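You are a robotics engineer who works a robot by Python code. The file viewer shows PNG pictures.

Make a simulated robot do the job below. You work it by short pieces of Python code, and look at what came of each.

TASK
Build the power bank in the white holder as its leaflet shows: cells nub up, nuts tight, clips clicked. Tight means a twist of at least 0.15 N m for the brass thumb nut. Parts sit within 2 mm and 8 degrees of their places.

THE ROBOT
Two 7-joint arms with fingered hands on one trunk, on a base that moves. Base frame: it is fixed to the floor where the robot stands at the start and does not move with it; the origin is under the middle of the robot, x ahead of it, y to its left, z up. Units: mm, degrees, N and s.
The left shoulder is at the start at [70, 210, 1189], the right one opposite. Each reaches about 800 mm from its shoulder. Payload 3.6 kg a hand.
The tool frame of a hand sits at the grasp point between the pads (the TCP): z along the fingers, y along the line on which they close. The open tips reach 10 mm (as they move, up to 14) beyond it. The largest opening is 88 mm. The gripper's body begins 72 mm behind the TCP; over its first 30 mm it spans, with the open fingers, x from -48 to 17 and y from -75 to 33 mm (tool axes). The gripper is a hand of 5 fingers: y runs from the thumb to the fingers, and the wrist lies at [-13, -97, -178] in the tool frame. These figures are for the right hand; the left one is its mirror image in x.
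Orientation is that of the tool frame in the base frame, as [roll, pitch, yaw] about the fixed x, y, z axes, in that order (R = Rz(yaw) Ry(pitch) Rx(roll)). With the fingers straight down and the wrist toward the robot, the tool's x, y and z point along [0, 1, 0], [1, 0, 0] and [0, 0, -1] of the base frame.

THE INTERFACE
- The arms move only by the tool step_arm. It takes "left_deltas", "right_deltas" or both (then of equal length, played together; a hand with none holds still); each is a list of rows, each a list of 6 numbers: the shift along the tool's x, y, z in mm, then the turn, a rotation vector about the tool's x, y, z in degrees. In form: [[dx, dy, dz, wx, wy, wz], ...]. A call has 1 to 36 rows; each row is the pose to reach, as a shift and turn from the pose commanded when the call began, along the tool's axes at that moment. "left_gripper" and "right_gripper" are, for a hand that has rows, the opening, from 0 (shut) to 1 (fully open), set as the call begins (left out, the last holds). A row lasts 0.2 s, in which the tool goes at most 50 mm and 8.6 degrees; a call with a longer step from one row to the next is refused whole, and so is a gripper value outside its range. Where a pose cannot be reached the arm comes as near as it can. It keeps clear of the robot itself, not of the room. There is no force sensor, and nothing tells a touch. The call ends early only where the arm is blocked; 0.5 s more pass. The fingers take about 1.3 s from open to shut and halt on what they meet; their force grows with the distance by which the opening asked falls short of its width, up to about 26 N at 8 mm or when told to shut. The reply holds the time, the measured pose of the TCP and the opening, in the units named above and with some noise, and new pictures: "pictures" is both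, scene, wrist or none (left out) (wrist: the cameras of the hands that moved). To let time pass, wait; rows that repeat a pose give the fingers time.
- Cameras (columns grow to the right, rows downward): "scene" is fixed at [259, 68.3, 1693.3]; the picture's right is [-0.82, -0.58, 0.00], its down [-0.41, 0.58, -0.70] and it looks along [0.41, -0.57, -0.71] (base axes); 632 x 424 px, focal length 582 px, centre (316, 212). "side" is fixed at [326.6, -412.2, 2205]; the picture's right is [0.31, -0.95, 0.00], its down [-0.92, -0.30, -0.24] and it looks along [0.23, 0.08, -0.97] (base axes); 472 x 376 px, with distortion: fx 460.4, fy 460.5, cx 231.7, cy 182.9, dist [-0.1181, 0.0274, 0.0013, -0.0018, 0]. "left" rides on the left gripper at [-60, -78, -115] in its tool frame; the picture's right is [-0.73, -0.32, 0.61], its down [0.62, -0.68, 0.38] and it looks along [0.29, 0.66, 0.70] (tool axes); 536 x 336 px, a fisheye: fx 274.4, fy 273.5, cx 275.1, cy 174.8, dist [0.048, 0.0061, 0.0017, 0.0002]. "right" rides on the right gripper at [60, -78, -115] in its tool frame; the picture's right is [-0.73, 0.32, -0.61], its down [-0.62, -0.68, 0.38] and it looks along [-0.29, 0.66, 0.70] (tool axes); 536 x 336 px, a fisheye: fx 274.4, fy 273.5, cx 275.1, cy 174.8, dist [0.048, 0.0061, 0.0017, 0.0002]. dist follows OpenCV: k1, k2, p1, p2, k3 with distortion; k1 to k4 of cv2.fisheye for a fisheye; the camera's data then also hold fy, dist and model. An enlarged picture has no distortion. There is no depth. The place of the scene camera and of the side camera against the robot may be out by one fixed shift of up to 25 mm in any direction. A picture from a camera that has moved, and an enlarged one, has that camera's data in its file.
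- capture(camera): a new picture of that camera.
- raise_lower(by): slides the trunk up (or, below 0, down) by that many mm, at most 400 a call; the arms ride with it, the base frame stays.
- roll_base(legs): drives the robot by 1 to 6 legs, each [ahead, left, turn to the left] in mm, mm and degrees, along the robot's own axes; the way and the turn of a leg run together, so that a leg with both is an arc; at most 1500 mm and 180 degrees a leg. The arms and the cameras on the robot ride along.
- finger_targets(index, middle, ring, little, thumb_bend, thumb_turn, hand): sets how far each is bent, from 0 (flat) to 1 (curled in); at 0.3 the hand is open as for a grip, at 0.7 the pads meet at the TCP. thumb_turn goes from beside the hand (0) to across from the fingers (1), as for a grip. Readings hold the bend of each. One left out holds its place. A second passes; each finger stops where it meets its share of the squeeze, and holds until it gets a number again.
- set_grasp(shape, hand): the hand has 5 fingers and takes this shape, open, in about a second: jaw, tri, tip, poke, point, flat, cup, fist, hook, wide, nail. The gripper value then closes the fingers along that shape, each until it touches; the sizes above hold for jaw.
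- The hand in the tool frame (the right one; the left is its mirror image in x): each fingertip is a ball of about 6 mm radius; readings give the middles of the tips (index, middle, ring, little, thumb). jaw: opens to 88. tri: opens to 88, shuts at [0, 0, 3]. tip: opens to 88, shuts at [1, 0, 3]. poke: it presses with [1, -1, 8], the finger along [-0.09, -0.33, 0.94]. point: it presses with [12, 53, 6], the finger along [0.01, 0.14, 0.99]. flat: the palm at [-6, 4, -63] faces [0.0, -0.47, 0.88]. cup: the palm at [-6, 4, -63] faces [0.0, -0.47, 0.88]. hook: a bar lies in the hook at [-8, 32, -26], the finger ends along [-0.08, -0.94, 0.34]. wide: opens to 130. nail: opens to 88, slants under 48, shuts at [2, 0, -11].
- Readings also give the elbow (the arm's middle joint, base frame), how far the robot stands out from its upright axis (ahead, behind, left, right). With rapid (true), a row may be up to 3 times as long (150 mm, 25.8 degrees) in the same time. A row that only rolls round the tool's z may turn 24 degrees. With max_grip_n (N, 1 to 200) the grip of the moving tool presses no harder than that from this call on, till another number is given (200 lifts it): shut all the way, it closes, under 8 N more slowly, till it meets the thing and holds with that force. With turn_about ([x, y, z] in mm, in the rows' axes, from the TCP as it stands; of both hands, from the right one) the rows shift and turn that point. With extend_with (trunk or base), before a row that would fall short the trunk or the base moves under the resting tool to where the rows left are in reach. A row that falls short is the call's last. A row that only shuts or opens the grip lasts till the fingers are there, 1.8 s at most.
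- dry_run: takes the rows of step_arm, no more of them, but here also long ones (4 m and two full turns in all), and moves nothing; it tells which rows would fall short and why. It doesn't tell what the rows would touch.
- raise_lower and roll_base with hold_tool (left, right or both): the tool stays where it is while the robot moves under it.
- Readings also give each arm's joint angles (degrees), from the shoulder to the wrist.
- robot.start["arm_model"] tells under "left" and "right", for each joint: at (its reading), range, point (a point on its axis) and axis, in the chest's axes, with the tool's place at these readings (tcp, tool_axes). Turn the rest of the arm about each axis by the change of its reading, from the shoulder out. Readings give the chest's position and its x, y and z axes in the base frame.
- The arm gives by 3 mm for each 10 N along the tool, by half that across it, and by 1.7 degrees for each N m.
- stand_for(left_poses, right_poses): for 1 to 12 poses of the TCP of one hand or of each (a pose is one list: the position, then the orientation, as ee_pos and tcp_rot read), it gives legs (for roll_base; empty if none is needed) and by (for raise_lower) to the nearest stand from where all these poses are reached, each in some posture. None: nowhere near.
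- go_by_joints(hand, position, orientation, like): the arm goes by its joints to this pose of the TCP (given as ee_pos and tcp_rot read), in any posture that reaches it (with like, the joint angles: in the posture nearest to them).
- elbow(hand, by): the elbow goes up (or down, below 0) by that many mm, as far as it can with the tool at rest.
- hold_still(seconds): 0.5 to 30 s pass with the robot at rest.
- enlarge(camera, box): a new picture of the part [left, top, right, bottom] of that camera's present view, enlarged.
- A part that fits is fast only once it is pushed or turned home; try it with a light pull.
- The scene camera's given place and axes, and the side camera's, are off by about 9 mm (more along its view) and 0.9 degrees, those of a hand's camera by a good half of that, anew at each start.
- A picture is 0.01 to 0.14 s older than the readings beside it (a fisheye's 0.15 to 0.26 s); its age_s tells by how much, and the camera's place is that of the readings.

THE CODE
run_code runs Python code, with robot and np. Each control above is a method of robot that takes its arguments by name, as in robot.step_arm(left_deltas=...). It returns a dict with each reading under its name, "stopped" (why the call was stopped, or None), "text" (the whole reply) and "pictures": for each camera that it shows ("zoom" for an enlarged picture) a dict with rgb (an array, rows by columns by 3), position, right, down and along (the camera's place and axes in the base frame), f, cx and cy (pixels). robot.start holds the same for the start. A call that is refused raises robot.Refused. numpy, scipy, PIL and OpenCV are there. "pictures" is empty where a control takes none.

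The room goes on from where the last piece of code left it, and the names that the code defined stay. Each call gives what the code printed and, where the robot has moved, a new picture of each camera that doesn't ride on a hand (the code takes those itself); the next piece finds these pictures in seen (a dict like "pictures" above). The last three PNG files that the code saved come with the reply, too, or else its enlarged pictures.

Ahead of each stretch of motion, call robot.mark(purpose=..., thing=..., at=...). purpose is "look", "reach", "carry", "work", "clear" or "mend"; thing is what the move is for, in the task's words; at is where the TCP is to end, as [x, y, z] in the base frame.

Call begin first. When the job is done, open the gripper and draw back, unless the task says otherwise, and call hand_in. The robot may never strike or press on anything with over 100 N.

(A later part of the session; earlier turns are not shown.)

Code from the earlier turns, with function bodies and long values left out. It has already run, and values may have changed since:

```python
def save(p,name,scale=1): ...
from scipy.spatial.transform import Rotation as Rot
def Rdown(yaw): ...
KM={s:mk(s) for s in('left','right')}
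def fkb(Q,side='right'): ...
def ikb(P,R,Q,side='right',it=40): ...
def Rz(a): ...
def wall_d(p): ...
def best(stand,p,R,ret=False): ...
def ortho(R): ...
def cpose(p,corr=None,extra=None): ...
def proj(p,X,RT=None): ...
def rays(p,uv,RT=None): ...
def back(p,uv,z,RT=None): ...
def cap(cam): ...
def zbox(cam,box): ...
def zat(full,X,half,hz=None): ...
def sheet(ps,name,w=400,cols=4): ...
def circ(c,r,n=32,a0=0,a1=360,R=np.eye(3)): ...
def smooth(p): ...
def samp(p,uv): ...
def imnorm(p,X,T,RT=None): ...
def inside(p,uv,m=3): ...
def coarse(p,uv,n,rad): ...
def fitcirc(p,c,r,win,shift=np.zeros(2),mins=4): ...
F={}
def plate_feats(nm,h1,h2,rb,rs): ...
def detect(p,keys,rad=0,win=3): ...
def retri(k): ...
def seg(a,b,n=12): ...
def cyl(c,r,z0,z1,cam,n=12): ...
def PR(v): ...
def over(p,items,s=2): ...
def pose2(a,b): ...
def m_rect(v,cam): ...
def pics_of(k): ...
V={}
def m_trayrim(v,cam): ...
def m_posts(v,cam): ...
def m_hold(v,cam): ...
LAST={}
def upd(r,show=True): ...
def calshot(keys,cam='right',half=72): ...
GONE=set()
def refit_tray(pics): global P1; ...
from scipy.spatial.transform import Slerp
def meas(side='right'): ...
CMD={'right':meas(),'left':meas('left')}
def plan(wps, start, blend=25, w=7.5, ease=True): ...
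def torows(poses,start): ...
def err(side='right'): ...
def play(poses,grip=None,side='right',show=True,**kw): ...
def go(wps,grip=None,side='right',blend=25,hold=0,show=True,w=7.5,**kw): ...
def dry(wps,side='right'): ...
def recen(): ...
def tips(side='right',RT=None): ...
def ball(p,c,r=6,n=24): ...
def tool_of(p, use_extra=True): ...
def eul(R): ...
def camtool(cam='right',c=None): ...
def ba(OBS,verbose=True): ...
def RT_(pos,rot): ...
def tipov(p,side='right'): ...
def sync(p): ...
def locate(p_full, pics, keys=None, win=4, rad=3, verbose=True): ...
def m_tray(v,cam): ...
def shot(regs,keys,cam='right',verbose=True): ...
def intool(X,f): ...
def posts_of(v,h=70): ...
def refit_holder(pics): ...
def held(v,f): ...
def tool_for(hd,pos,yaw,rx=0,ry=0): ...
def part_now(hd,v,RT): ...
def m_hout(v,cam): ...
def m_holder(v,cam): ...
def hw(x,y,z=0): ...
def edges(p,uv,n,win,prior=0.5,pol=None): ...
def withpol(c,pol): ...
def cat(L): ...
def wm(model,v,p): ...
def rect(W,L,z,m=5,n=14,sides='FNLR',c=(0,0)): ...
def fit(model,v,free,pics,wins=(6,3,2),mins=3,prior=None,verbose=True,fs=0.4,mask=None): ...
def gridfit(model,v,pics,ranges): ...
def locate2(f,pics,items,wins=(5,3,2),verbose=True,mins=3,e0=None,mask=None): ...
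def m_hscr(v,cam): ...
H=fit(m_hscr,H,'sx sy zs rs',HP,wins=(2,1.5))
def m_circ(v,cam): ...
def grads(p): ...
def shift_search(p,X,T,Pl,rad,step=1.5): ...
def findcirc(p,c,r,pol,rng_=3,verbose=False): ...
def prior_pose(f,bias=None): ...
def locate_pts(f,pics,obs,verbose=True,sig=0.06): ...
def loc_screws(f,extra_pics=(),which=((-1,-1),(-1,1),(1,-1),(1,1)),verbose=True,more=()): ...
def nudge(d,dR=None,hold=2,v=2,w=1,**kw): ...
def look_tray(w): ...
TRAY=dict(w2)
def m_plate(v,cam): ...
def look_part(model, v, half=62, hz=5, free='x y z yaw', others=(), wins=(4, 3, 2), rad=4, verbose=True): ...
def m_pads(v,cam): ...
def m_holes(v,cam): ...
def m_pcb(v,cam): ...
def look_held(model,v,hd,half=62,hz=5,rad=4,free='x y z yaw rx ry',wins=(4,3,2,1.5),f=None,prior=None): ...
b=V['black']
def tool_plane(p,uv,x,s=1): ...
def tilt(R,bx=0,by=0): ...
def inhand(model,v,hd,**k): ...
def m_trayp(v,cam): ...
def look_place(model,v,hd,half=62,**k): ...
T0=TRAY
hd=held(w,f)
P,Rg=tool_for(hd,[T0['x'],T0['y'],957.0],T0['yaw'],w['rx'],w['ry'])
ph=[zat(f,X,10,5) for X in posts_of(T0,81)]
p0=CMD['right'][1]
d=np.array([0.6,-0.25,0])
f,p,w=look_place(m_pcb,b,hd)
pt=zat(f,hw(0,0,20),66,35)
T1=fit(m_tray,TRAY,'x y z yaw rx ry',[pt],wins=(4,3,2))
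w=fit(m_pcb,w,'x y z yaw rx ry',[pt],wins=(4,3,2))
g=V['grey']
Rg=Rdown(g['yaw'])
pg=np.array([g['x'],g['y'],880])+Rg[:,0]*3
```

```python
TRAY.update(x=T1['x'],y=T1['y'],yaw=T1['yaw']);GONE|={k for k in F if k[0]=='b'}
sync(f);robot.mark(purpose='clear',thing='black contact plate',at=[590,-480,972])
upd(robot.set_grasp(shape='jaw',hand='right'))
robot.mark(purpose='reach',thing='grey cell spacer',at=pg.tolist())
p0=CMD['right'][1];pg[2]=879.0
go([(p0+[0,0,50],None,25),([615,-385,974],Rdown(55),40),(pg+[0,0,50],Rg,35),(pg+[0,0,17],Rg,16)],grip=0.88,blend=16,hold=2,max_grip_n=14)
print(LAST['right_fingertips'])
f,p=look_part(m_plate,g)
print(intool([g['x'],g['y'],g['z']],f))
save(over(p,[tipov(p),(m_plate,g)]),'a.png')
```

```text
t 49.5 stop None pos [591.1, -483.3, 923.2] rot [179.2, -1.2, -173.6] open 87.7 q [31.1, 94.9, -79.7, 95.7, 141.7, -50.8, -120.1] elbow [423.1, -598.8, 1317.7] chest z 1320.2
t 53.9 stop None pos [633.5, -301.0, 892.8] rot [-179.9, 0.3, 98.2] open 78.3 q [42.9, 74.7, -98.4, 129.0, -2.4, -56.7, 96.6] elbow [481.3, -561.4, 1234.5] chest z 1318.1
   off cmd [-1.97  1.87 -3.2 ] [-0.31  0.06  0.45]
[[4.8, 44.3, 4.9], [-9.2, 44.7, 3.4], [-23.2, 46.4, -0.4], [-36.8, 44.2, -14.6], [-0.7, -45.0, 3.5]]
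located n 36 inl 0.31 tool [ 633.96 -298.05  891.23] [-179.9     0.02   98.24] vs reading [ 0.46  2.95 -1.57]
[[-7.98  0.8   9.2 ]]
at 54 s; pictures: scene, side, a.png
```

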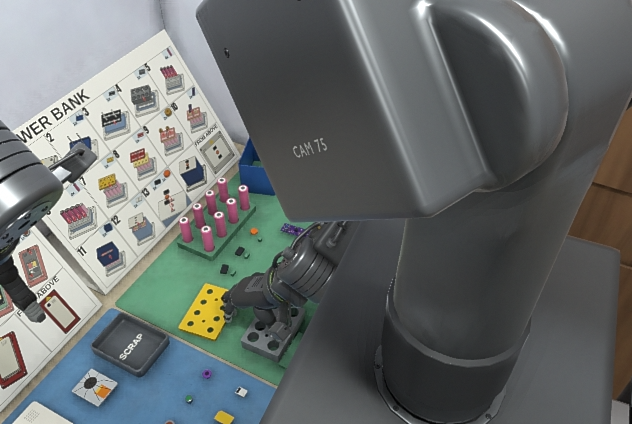

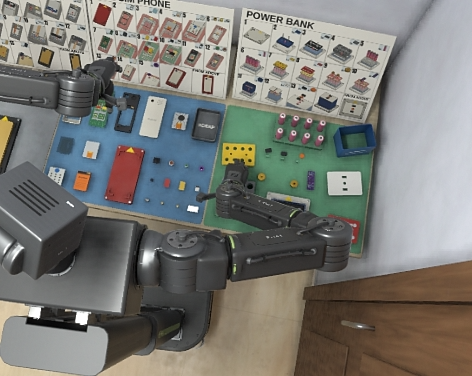

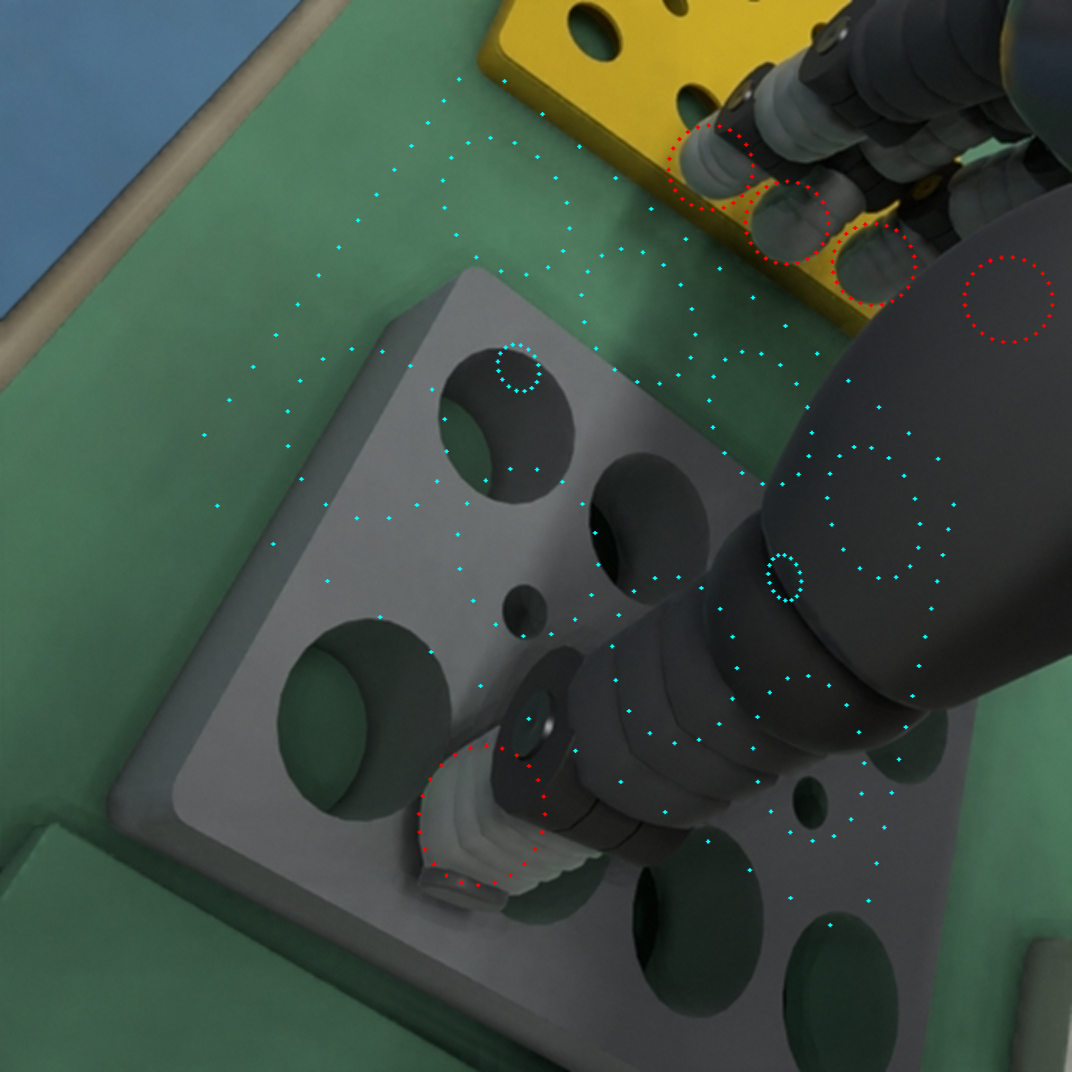

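```python
fs=cap('scene');y=V['yellow'];ps=zat(fs,[y['x']-30,y['y'],y['z']],90,15)
y2=fit(m_plate,y,'x y yaw',[ps],wins=(4,2));print(y['x'],y['y'],y['yaw'])
f=cap('right');prior_pose(f);py=zat(f,[y['x'],y['y'],y['z']],62,5);locate2(f,[py],[(m_plate,y)],wins=(10,6,3,2))
p=zat(f,[g['x']-18,g['y']-3,g['z']],66,5);p['extra']=f['extra']
w=gridfit(m_plate,g,[p],dict(x=np.arange(-28,-14,1.),y=np.arange(-12,6,1.),yaw=np.arange(-6,6.1,2)))
w=fit(m_plate,w,'x y z yaw rx ry',[p],wins=(6,4,2))
print(tips('right',tool_of(f)))
save(over(p,[tipov(p),(m_plate,w)]),'a.png');save(over(ps,[(m_plate,w),(m_plate,y)]),'b.png');save(f,'c.png',2)
```

```text
x=724.92(0.03) y=-295.52(0.02) yaw=15.05(0.05) | n 190 inl 0.96
724.9162241568109 -295.559686802705 15.04505805533317
located n 153 inl 0.82 tool [ 632.95 -301.18  893.14] [-179.87    0.18   98.16] vs reading [-0.55 -0.18  0.34]
x=610.71(0.05) y=-304.27(0.05) z=881.82(0.12) yaw=9.42(0.06) rx=-0.18(0.14) ry=-0.04(0.13) | n 98 inl 0.85
[[ 676.12 -290.16  888.12]
 [ 678.5  -303.96  889.66]
 [ 682.18 -317.56  893.51]
 [ 681.96 -331.28  907.75]
 [ 588.5  -308.28  889.75]]
at 54 s; pictures: a.png, b.png, c.png
```

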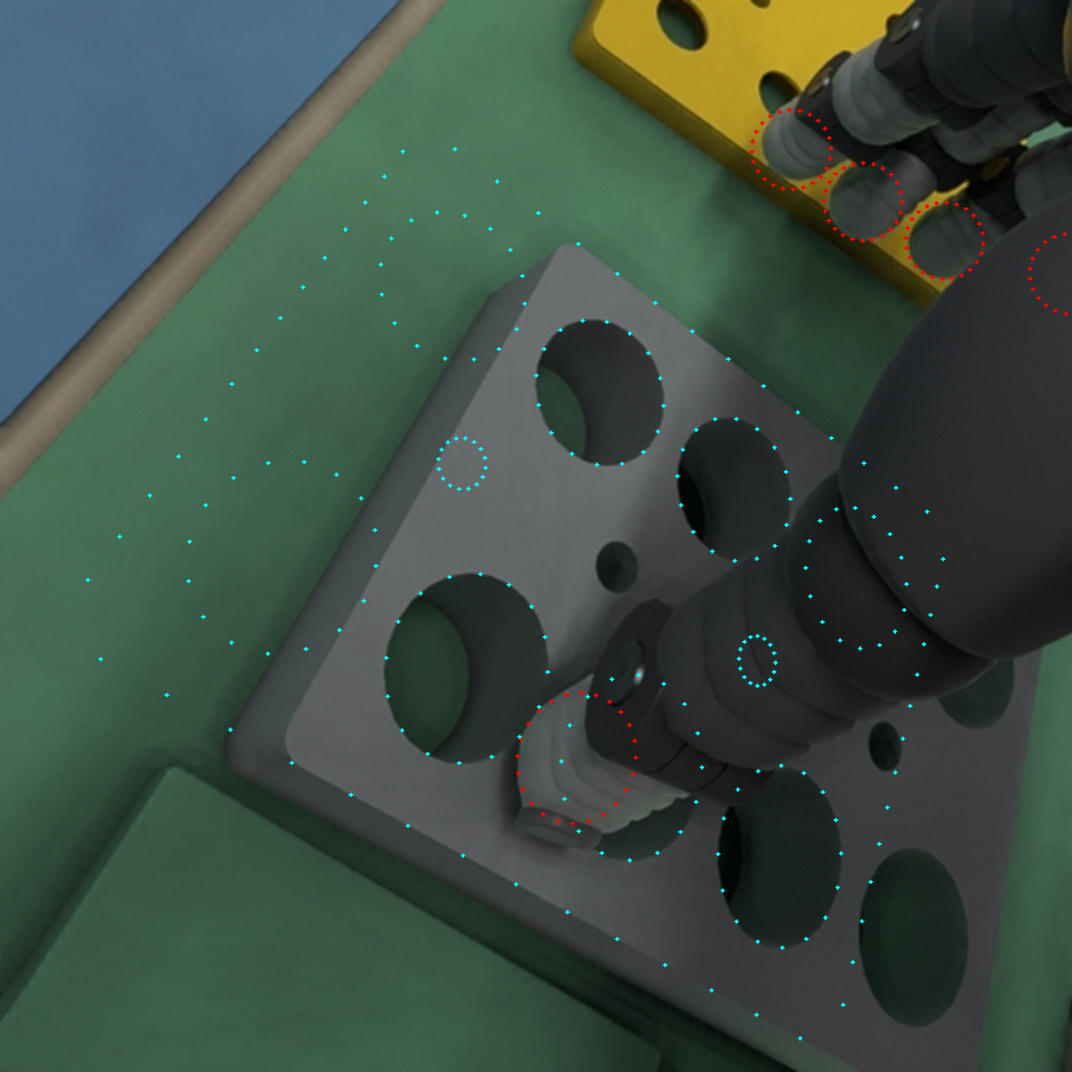

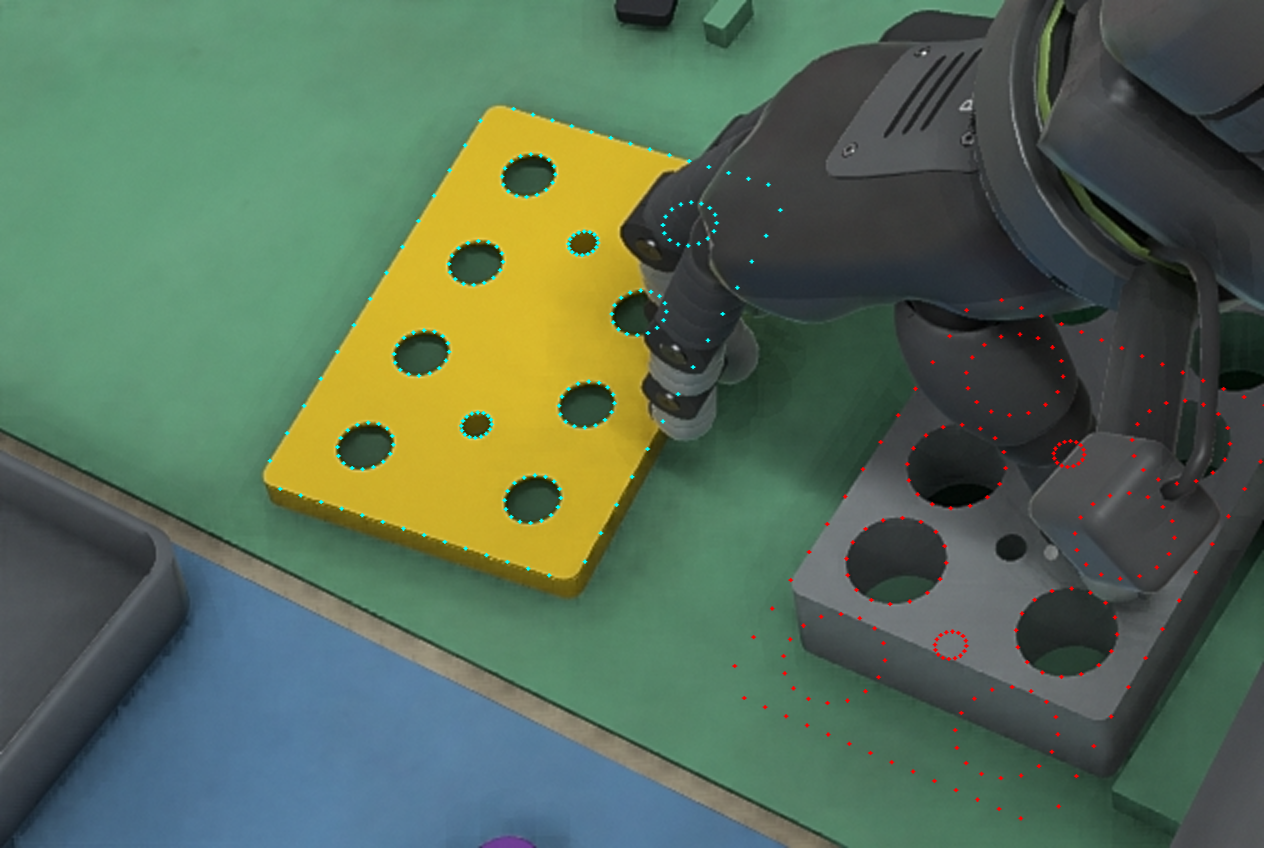

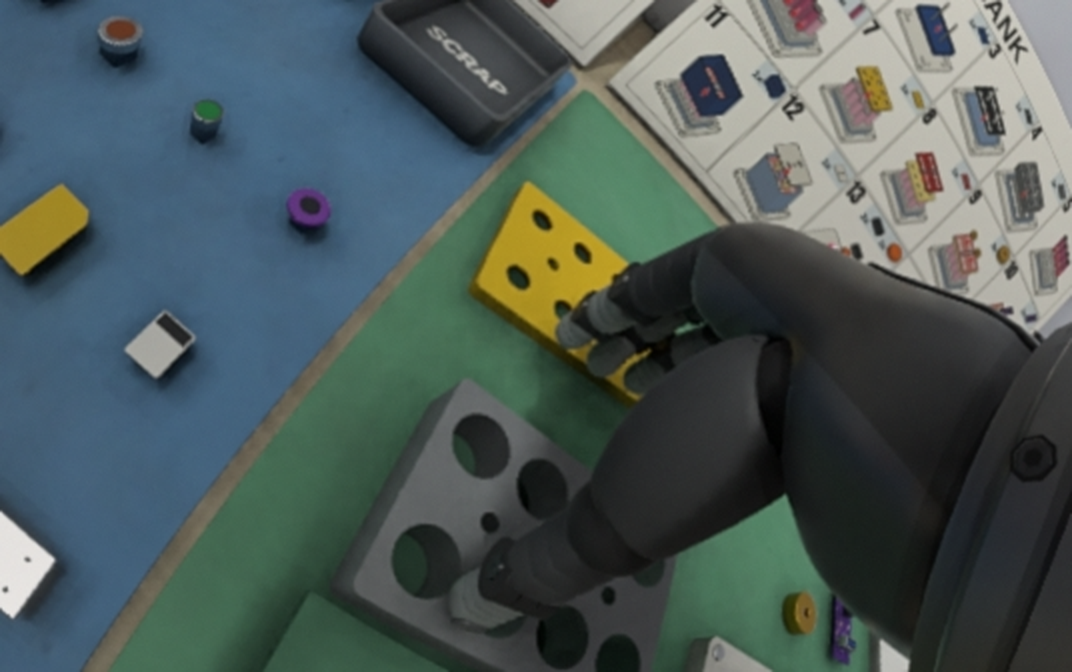

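```python
w2=dict(w,x=w['x']+23*np.sin(np.radians(w['yaw'])),y=w['y']-23*np.cos(np.radians(w['yaw'])))
V['grey']=g=dict(fit(m_plate,w2,'x y z yaw',[p,ps],wins=(4,2)),rx=0,ry=0);GONE|={k for k in F if k[0]=='g'}
def chest(): return ortho(np.array(LAST['chest axes'],float).T),np.array(LAST['chest position'],float)
def predict(poses,q0=None,side='right',dz=0,start=None):
    Rc,c=chest();c=c+[0,0,dz];q=np.array(LAST[side+'_joint angles'] if q0 is None else q0,float)[None];out=[q[0].copy()];el=[]
    prev=CMD[side] if start is None else start
    for R,t in poses:
        for a in(0.25,0.5,0.75,1):
            Ri=Slerp([0,1],Rot.from_matrix(np.array([prev[0],R])))(a).as_matrix();ti=prev[1]+(t-prev[1])*a
            q,e,pts=ikb(Rc.T@(ti-c),Rc.T@Ri,q,side,it=3)
        out.append(q[0].copy());el.append(Rc@pts[0,3]+c);prev=(R,t)
    return np.array(out),np.array(el),e[0]
st=RT_([591.1,-483.3,923.2],[179.2,-1.2,-173.6]);p0=st[1];Rg0=Rdown(7.75);pg0=np.array([635.5,-302.9,879])
ps_=plan([(p0+[0,0,50],None,25),([615,-385,974],Rdown(55),40),(pg0+[0,0,50],Rg0,35),(pg0+[0,0,17],Rg0,16)],st,16)
Q,el,e=predict(ps_,[31.1,94.9,-79.7,95.7,141.7,-50.8,-120.1],start=st)
for q,pp in zip(Q[1:],ps_): print(q.round(0),pp[1].round(0))
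```

```text
x=614.48(0.03) y=-327.01(0.03) z=881.86(0.05) yaw=9.40(0.03) | n 302 inl 0.92
[  32.   96.  -79.   96.  142.  -52. -119.] [ 591. -483.  935.]
[  33.   99.  -77.   99.  141.  -54. -117.] [ 591. -483.  960.]
[  33.  102.  -77.  103.  142.  -51. -112.] [ 594. -473.  973.]
[  33.  103.  -77.  108.  143.  -43. -106.] [ 598. -456.  973.]
[ 32. 103. -77. 112. 142. -35. -99.] [ 602. -438.  974.]
[ 29. 104. -75. 116. 140. -27. -90.] [ 606. -421.  974.]
[ 24. 104. -71. 121. 134. -18. -77.] [ 611. -403.  974.]
[  9. 105. -58. 125. 120.  -7. -56.] [ 615. -386.  972.]
[-25. 113. -34. 128. 122.  10. -46.] [ 618. -373.  967.]
[-38. 117. -25. 130. 135.  22. -49.] [ 621. -360.  960.]
[-47. 120. -18. 132. 146.  31. -51.] [ 624. -347.  953.]
[-55. 122. -10. 133. 155.  39. -52.] [ 628. -335.  946.]
[-63. 123.  -2. 134. 163.  47. -51.] [ 631. -322.  939.]
[-66. 130.   3. 135. 164.  56. -43.] [ 634. -310.  932.]
[-66. 139.   3. 134. 164.  61. -33.] [ 635. -303.  919.]
[-66. 144.   1. 132. 164.  63. -26.] [ 636. -303.  904.]
[-66. 147.   0. 131. 164.  64. -22.] [ 636. -303.  896.]
at 54 s; pictures: none, as the robot has not moved
```

```python
def check(wps,blend=25,w=7.5,q0=None,start=None,dz=0,full=False):
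    st=CMD['right'] if start is None else start
    ps=plan(wps,st,blend,w);Q,el,e=predict(ps,q0,start=st,dz=dz);rg=KM['right'][5]
    print('rows',len(ps),'min|q6| %.0f'%np.abs(Q[:,5]).min(),'max step %.0f'%np.abs(np.diff(Q,axis=0)).max(),'margin %.0f'%np.minimum(Q-rg[:,0],rg[:,1]-Q).min(),'err %.1f'%e,'end q',Q[-1].round(0),'elbow',el[-1].round(0))
    if full:
        for q,pp in zip(Q[1:],ps): print(q.round(0),pp[1].round(0))
    return Q
sync(f);Rg=Rdown(g['yaw']);pg=np.array([g['x'],g['y'],879.3])+Rg[:,0]*3;p0=CMD['right'][1]
wps=[(p0+[-3,-3,7],None,8),(pg+[0,0,20],Rg,14),(pg,Rg,8)]
check(wps,6);check(wps+[(pg+[0,0,105],Rg,25),([592,-479,985],Rdown(7),35),([592,-479,900],Rdown(7),20)])
robot.mark(purpose='reach',thing='grey cell spacer',at=pg.tolist())
go(wps,blend=6,hold=2)
f,p=look_part(m_plate,g)
print(intool([g['x'],g['y'],g['z']],f));print(tips('right',tool_of(f)))
save(over(p,[tipov(p),(m_plate,g)]),'a.png')
```

```text
rows 7 min|q6| 52 max step 2 margin 13 err 0.0 end q [  40.   78. -100.  128.   -9.  -52.  100.] elbow [ 466. -570. 1245.]
rows 18 min|q6| 20 max step 8 margin 0 err 0.0 end q [  65.  103. -126.  120.  -21.  -23.  107.] elbow [ 369. -601. 1322.]
t 55.9 stop None pos [614.2, -324.8, 878.3] rot [-179.9, 0.1, 99.2] open 78.3 q [38.9, 77.9, -99.5, 127.9, -9.2, -52.3, 100.0] elbow [465.3, -568.2, 1244.4] chest z 1318.1
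   off cmd [ 0.21 -0.75 -1.  ] [-0.11  0.08 -0.2 ]
located n 142 inl 0.96 tool [ 614.6  -324.64  877.95] [-179.83    0.06   99.21] vs reading [ 0.4   0.16 -0.35]
[[-2.32 -0.51 -3.9 ]]
[[ 657.55 -312.82  872.91]
 [ 660.19 -326.57  874.42]
 [ 664.12 -340.11  878.23]
 [ 664.16 -353.87  892.45]
 [ 570.28 -332.54  874.59]]
at 56 s; pictures: scene, side, a.png
```

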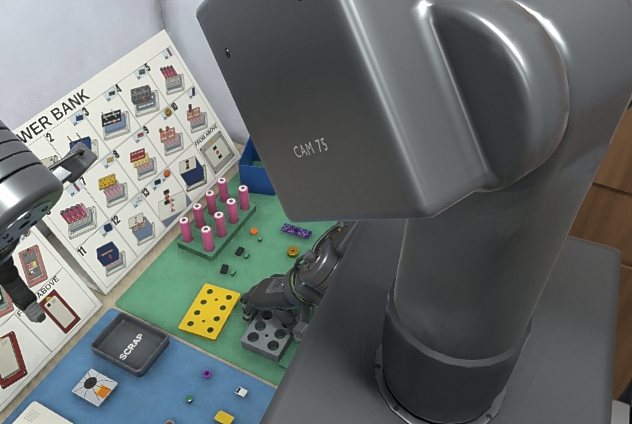

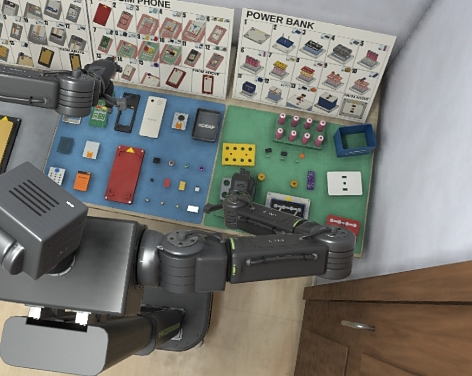

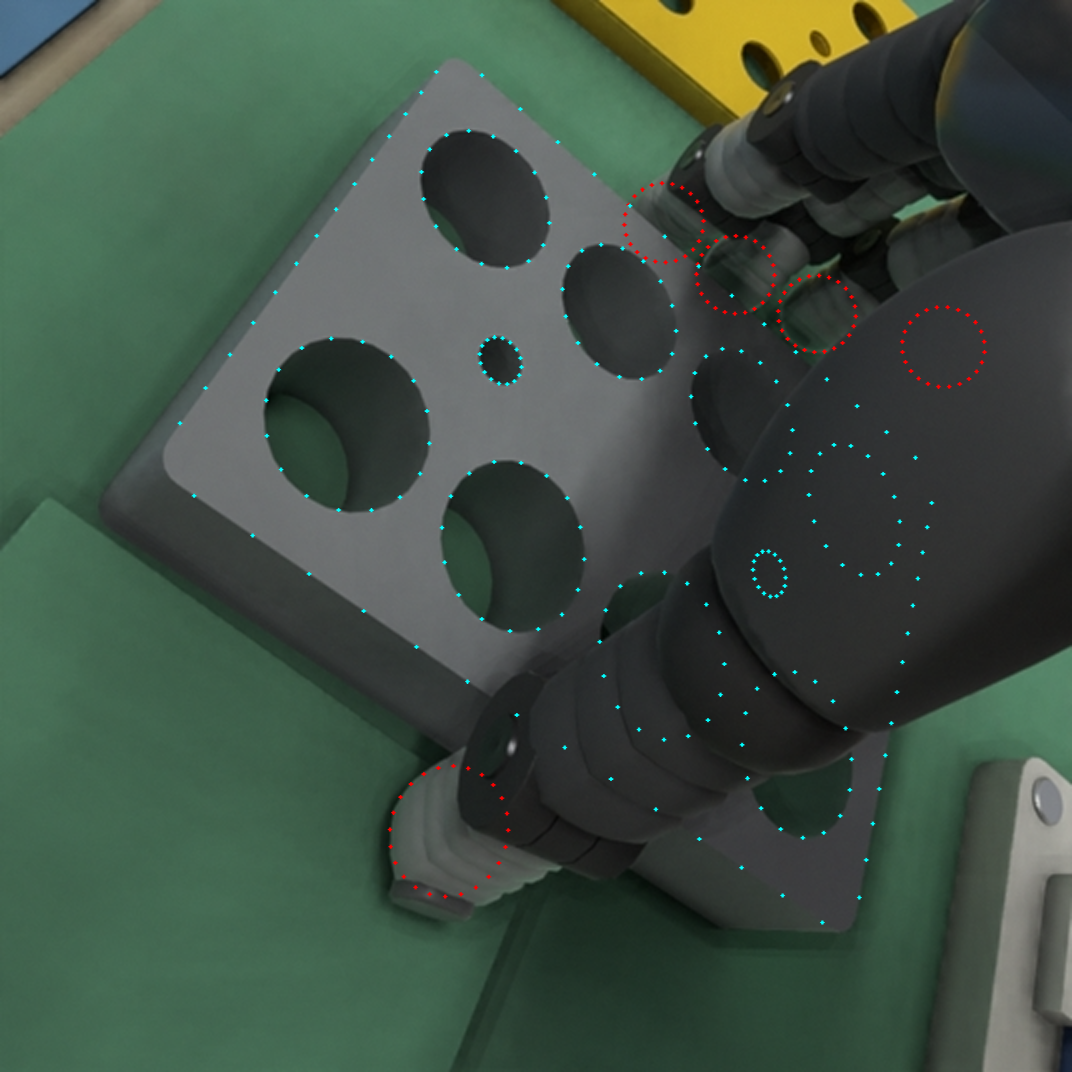

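```python
sync(f);nudge([0,0,1.2],hold=0,grip=0.6,max_grip_n=14,v=1.2);
go([(CMD['right'][1],None,1)],hold=1)
print(LAST['right_fingertips'],LAST['right_bend'])
f,p=look_part(m_plate,g);hd=held(g,f);print(hd[1])
p0=CMD['right'][1];P,Rg=tool_for(hd,[TRAY['x'],TRAY['y'],953.4+19.7+5],TRAY['yaw']);print(P)
wps=[(p0+[0,0,18],None,10),([622,-385,P[2]+3],Rg,30),(P+[0,0,4],Rg,30),(P,Rg,5)]
Q=check(wps,15,full=True)
```

```text
t 57.5 stop None pos [614.7, -324.4, 880.1] rot [-179.9, 0.1, 99.2] open 64.7 q [39.0, 78.1, -99.4, 128.1, -9.0, -52.4, 99.9] elbow [465.3, -568.2, 1244.4] chest z 1318.1
   off cmd [0.1  0.24 0.95] [-0.03 -0.08 -0.01]
t 57.9 stop None pos [614.6, -324.2, 880.1] rot [-179.9, 0.1, 99.2] open 64.7 q [39.0, 78.0, -99.4, 128.1, -9.0, -52.4, 99.8] elbow [465.3, -568.2, 1244.4] chest z 1318.1
   off cmd [0.   0.44 0.95] [-0.03 -0.08 -0.01]
[[4.7, 36.8, 3.7], [-8.7, 36.4, 3.5], [-22.5, 35.8, -0.2], [-36.1, 33.2, -11.0], [1.3, -38.4, 2.8]] [0.42, 0.42, 0.43, 0.47, 0.4, 0.99]
located n 129 inl 0.60 tool [ 614.4  -324.71  877.89] [-179.68    0.17   99.81] vs reading [-0.2  -0.51 -2.21]
[-2.29 -0.34 -3.96]
[ 593.1  -480.17  974.14]
rows 11 min|q6| 19 max step 6 margin 6 err 0.0 end q [  47.  114. -101.  130.   -0.  -20.   89.] elbow [ 340. -595. 1380.]
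[ 39.  79. -99. 128.  -8. -52.  99.] [ 615. -325.  884.]
[ 40.  80. -99. 130.  -7. -52.  98.] [ 615. -325.  893.]
[ 41.  83. -98. 132.  -4. -51.  96.] [ 616. -334.  909.]
[ 43.  89. -97. 135.  -1. -48.  94.] [ 618. -350.  931.]
[ 45.  94. -96. 137.   3. -45.  90.] [ 620. -366.  953.]
[ 45. 100. -93. 138.   8. -42.  87.] [ 621. -384.  973.]
[ 45. 105. -94. 137.   7. -36.  86.] [ 614. -410.  977.]
[ 45. 109. -96. 135.   5. -29.  87.] [ 607. -436.  978.]
[ 45. 112. -98. 132.   2. -23.  88.] [ 599. -462.  978.]
[  46.  114. -100.  130.    0.  -19.   89.] [ 593. -480.  976.]
[  47.  114. -101.  130.   -0.  -20.   89.] [ 593. -480.  974.]
at 58 s; pictures: scene, side, 319_zoom.png
```

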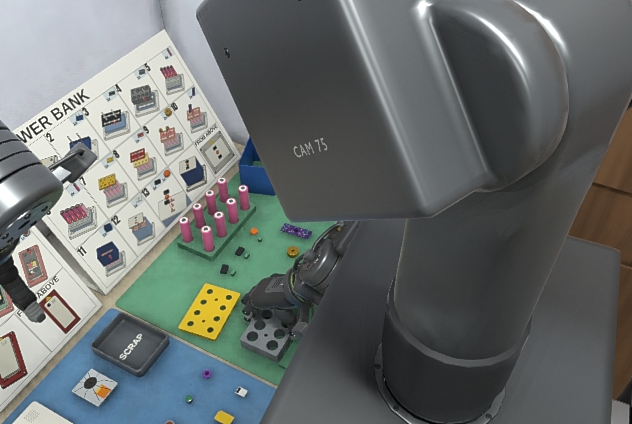

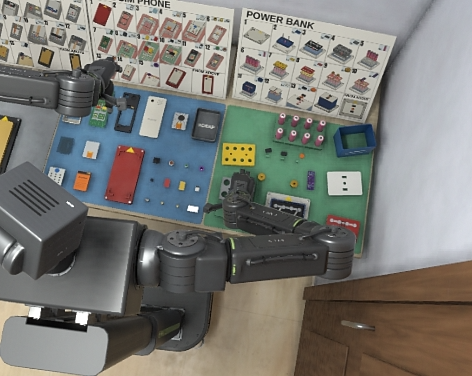

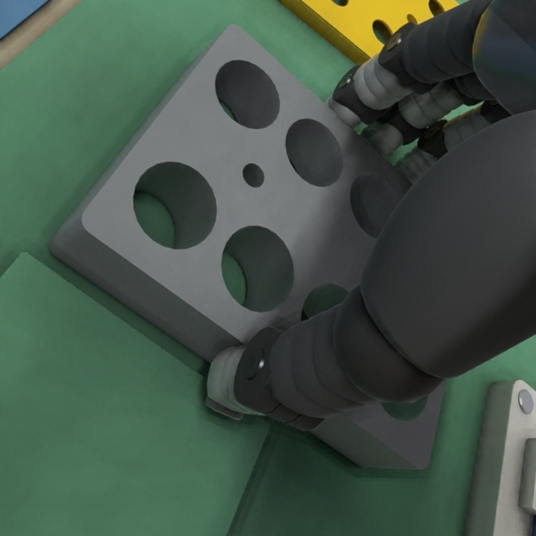

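```python
robot.mark(purpose='carry',thing='grey cell spacer',at=[593,-480,900])
go([(p0+[0,0,18],None,8),(p0+[3,-14,40],None,14)],blend=6,hold=1)
hd=(hd[0],hd[1]+[0,0,1.5])
f,p,w,hd=inhand(m_plate,g,hd,wins=(8,5,3,2))
save(over(p,[tipov(p),(m_plate,w)]),'a.png')
```

```text
t 59.6 stop None pos [616.2, -339.7, 919.9] rot [-179.9, 0.1, 99.2] open 65.1 q [41.5, 85.8, -97.2, 134.4, -3.3, -50.5, 94.8] elbow [446.1, -584.9, 1279.7] chest z 1318.1
   off cmd [-1.4  -1.06  0.75] [-0.03 -0.08 -0.01]
x=616.07(0.06) y=-341.88(0.03) z=924.54(0.07) yaw=8.77(0.05) rx=0.73(0.09) ry=0.14(0.08) | n 139 inl 0.96
in hand [-2.73 -0.59 -4.04] [0.23 0.66 0.02] [[4.5, 35.6, 3.1], [-8.7, 36.4, 3.5], [-23.7, 37.2, 0.5], [-36.1, 33.2, -11.0], [-1.2, -38.3, 2.6]]
at 60 s; pictures: scene, side, a.png
```

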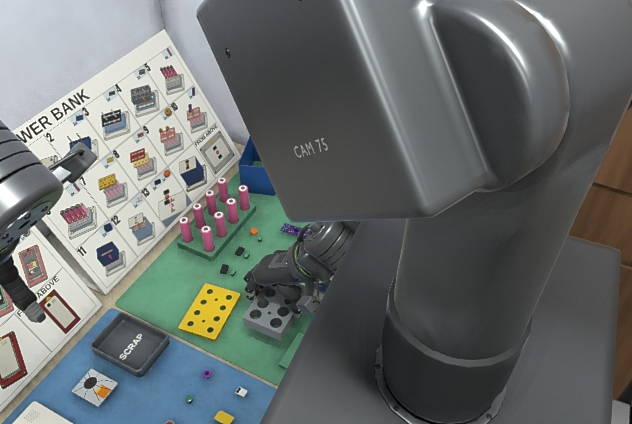

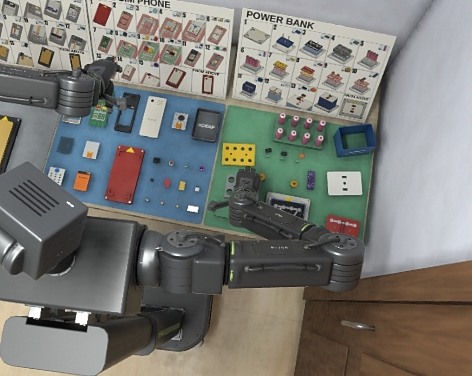

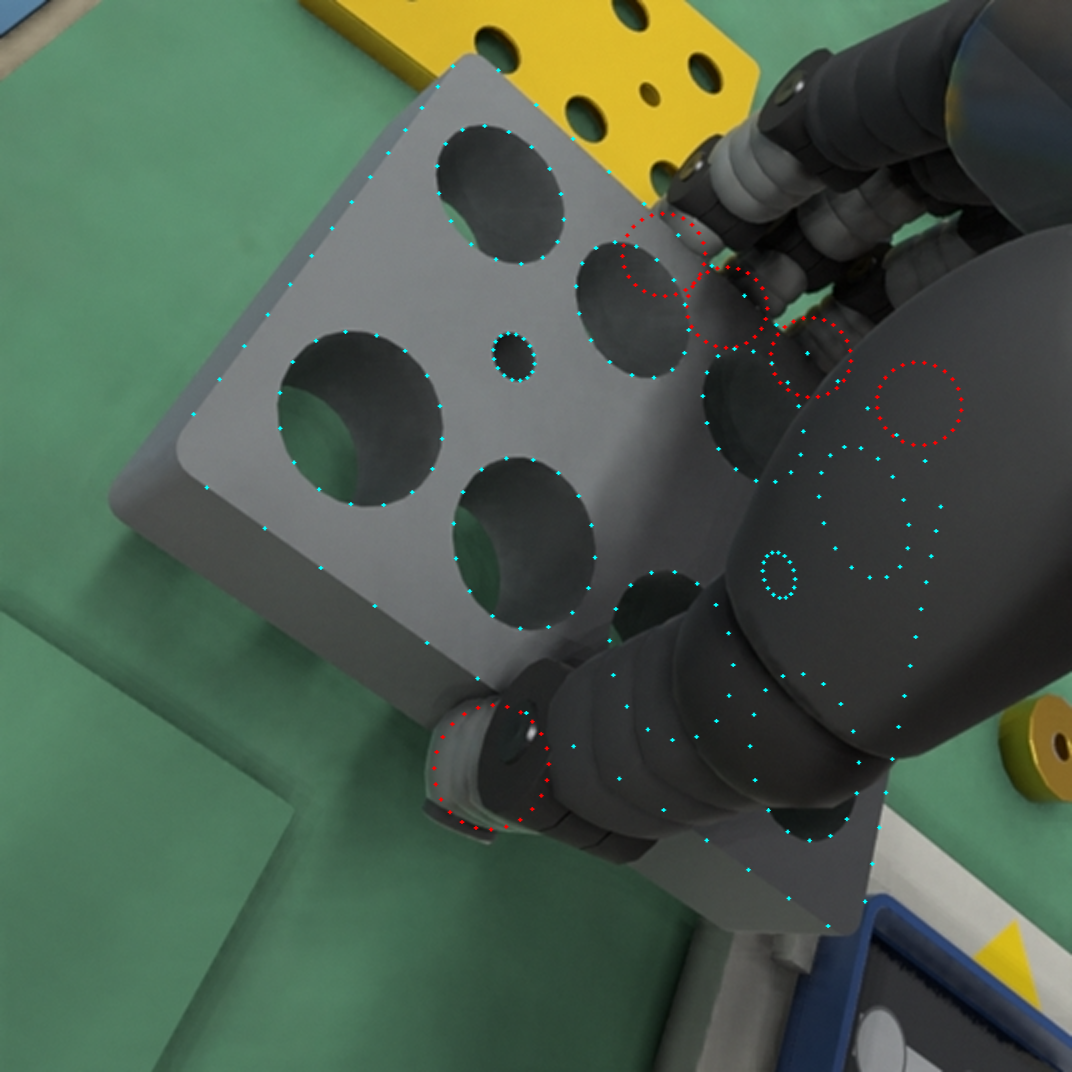

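```python
def m_bot(v,cam): return rect(v['W'],v['L'],-v['th'],sides='NL')
th=fit(m_bot,dict(w,th=19.8),'th',[p],wins=(8,4,2))['th']
CMD['right']=meas();p0=CMD['right'][1]
P,Rg=tool_for(hd,[TRAY['x'],TRAY['y'],953.4+20+4.5],TRAY['yaw'])
wps=[([621,-375,P[2]+5],Rg,26),(P+[0,0,5],Rg,26),(P,Rg,4)];check(wps,14)
go(wps,blend=14,hold=2)
f,p,w=look_place(m_plate,g,hd)
pt=zat(f,hw(0,0,20),80,30);pt['extra']=f['extra']
T1=fit(m_trayrim,TRAY,'x y yaw',[pt],wins=(3,2))
save(over(pt,[(m_holder,H),(m_trayrim,T1),(m_plate,w)]),'a.png');save(f,'b.png',2)
```

```text
th=19.83(0.10) | n 25 inl 0.96
rows 9 min|q6| 21 max step 6 margin 4 err 0.0 end q [  47.  113. -101.  130.   -2.  -21.   90.] elbow [ 341. -596. 1380.]
t 62.0 stop None pos [595.0, -479.6, 974.5] rot [179.8, 1.0, 97.5] open 64.6 q [48.0, 114.1, -101.7, 131.1, -0.3, -21.0, 88.5] elbow [337.9, -594.4, 1379.4] chest z 1315.3
   off cmd [1.7  0.14 0.68] [-0.13 -0.31 -0.01]
(-1, -1) r 3.02 q 0.88; (-1, 1) r 2.82 q 0.98; (1, -1) r 2.48 q 0.19; (1, 1) r 3.02 q 1.00; pts 3 max res 0.07 tool [ 596.45 -480.03  974.11] [179.82   0.79  97.48] vs reading [ 1.45 -0.43 -0.39]
x=596.44(0.05) y=-482.88(0.02) z=978.16(0.06) yaw=6.42(0.04) rx=0.21(0.07) ry=-0.30(0.06) | n 141 inl 0.98
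x=592.89(0.03) y=-482.76(0.03) yaw=7.08(0.05) | n 84 inl 0.85
at 62 s; pictures: scene, side, a.png, b.png
```

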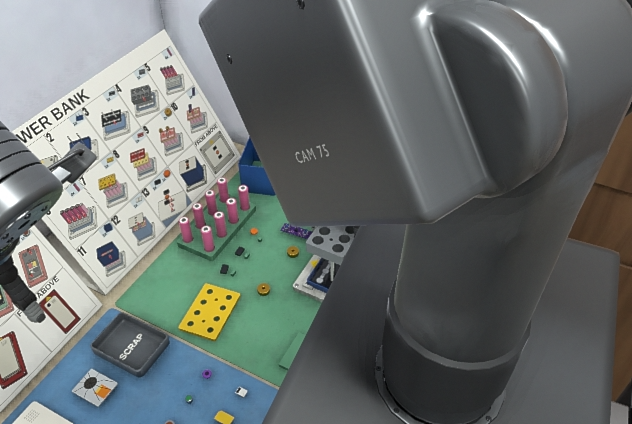

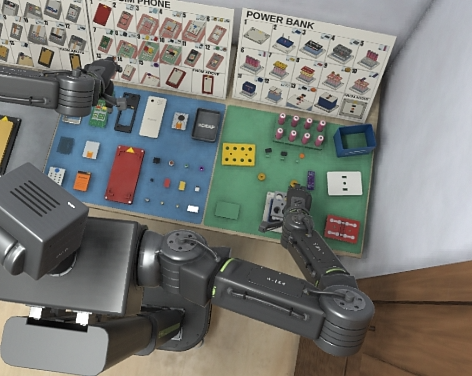

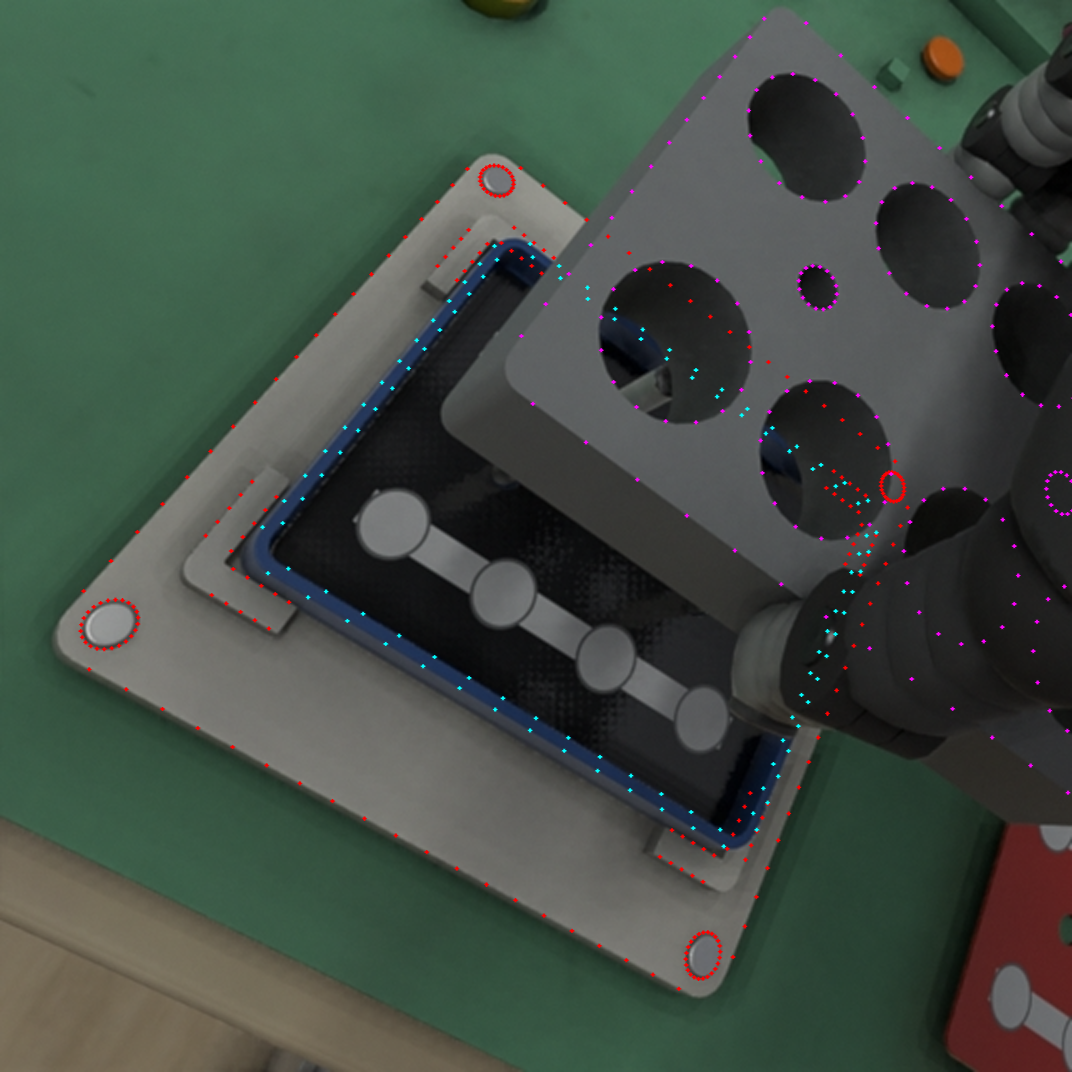

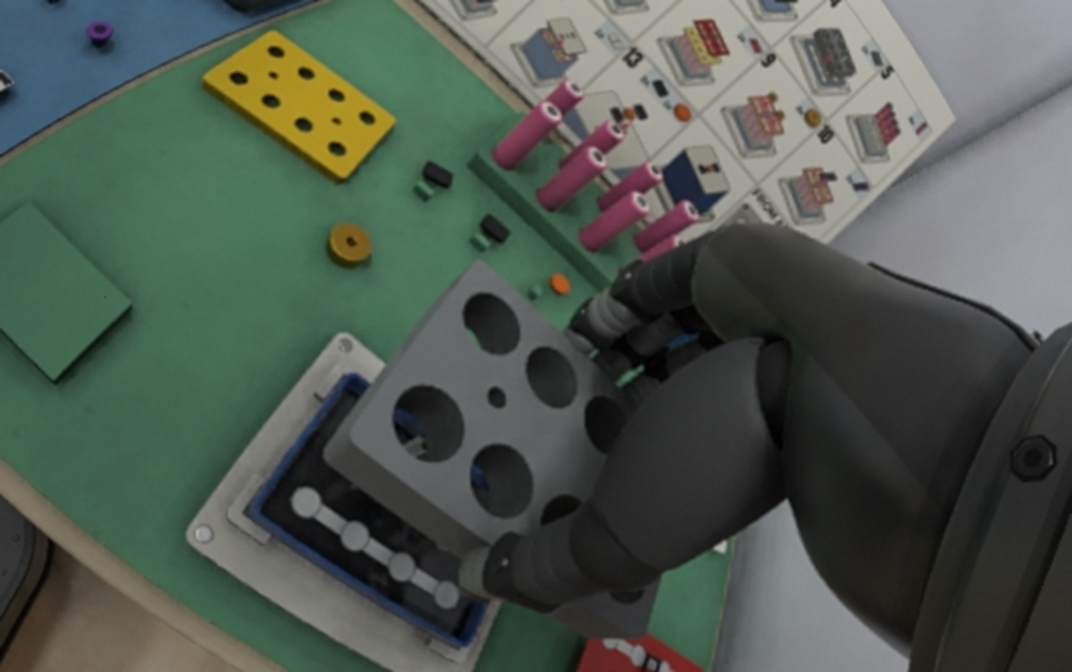

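```python
TRAY.update(x=592.98,y=-482.6,yaw=7.08);T0=TRAY
def align(w,f,pos,yaw,v=2.5,hold=2,level=True,**kw):
    sync(f);hd=held(w,f);P,Rg=tool_for(hd,pos,yaw,0 if level else w['rx'],0 if level else w['ry']);go([(P,Rg,v)],hold=hold,w=1.5,**kw);return hd
hd=align(w,f,[T0['x'],T0['y'],975.6],T0['yaw'])
f,p,w=look_place(m_plate,g,hd);print('err',w['x']-T0['x'],w['y']-T0['y'],w['yaw']-T0['yaw'])
```

```text
t 63.0 stop None pos [592.2, -476.8, 973.9] rot [179.9, 0.9, 98.0] open 64.6 q [48.7, 114.2, -102.9, 131.3, -1.4, -20.8, 88.8] elbow [336.0, -595.3, 1377.1] chest z 1315.3
   off cmd [-0.74  2.97  2.35] [ 0.12 -0.21 -0.14]
(-1, -1) r 3.04 q 0.85; (-1, 1) r 2.84 q 0.96; (1, -1) r 2.45 q 0.29; (1, 1) r 3.03 q 1.00; pts 3 max res 0.06 tool [ 592.54 -478.98  971.65] [179.9    0.73  97.97] vs reading [ 0.34 -2.18 -2.25]
x=592.58(0.05) y=-481.82(0.02) z=975.69(0.06) yaw=6.89(0.04) rx=0.24(0.07) ry=-0.23(0.06) | n 142 inl 0.96
err -0.39970123946386593 0.7766614825221154 -0.18731892244361248
at 63 s; pictures: scene, side, 338_zoom.png, 339_zoom.png, 340_zoom.png
```

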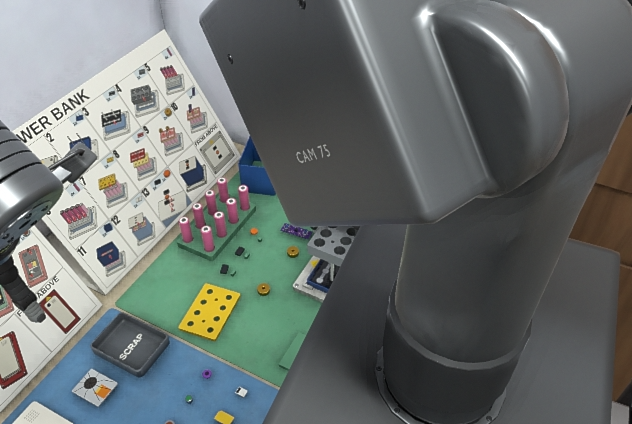

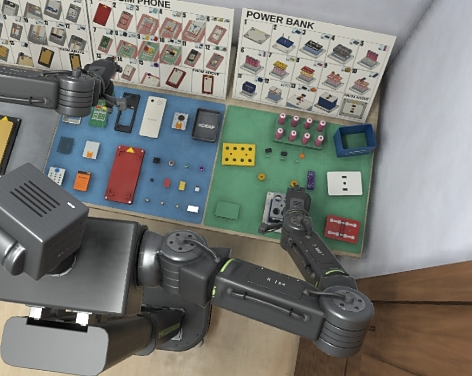

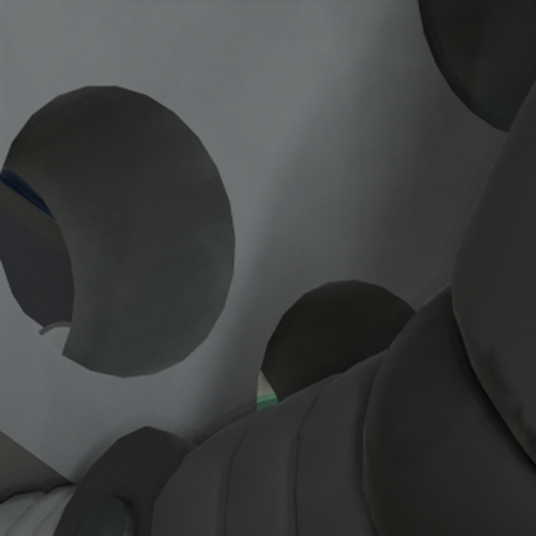

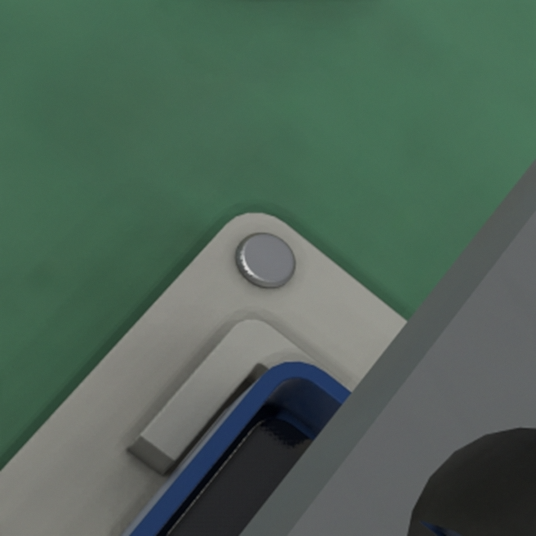

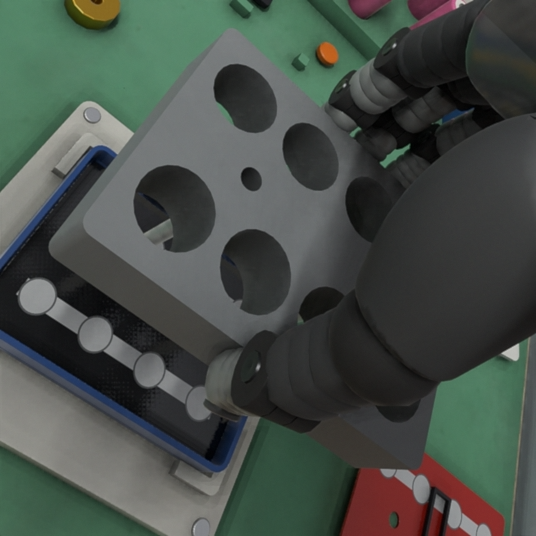

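```python
sync(f);hd=held(w,f);P,Rg=tool_for(hd,[T0['x'],T0['y'],975.0],T0['yaw'])
go([(P,Rg,0.6),(P-[0,0,6.5],Rg,1.8)],blend=0.2,hold=2)
f,p,w=look_place(m_plate,g,hd);print('err',w['x']-T0['x'],w['y']-T0['y'],w['yaw']-T0['yaw'],'slip',held(w,f)[1]-hd[1],'cmd z',CMD['right'][1][2])
save(over(p,[(m_plate,w)]),'a.png')
```

```text
t 64.9 stop None pos [592.2, -479.6, 965.6] rot [-179.6, 1.1, 98.5] open 64.6 q [48.7, 113.1, -103.5, 130.1, -1.9, -20.6, 88.7] elbow [339.5, -597.4, 1375.3] chest z 1315.3
   off cmd [-0.71  0.17  1.15] [-0.17  0.25  0.34]
(-1, -1) r 3.03 q 0.85; (-1, 1) r 2.83 q 0.94; (1, -1) r 21.31 q 0.04; (1, 1) r 3.02 q 1.00; pts 3 max res 0.06 tool [ 592.08 -480.01  964.69] [-179.56    0.86   98.48] vs reading [-0.12 -0.41 -0.91]
x=592.17(0.04) y=-482.80(0.02) z=968.75(0.06) yaw=7.32(0.04) rx=0.28(0.07) ry=0.34(0.06) | n 137 inl 0.99
err -0.8129046527113815 -0.20430880403870333 0.23535589423019676 slip [ 0.04 -0.01 -0.01] cmd z 964.4481081254328
at 65 s; pictures: scene, side, a.png
```

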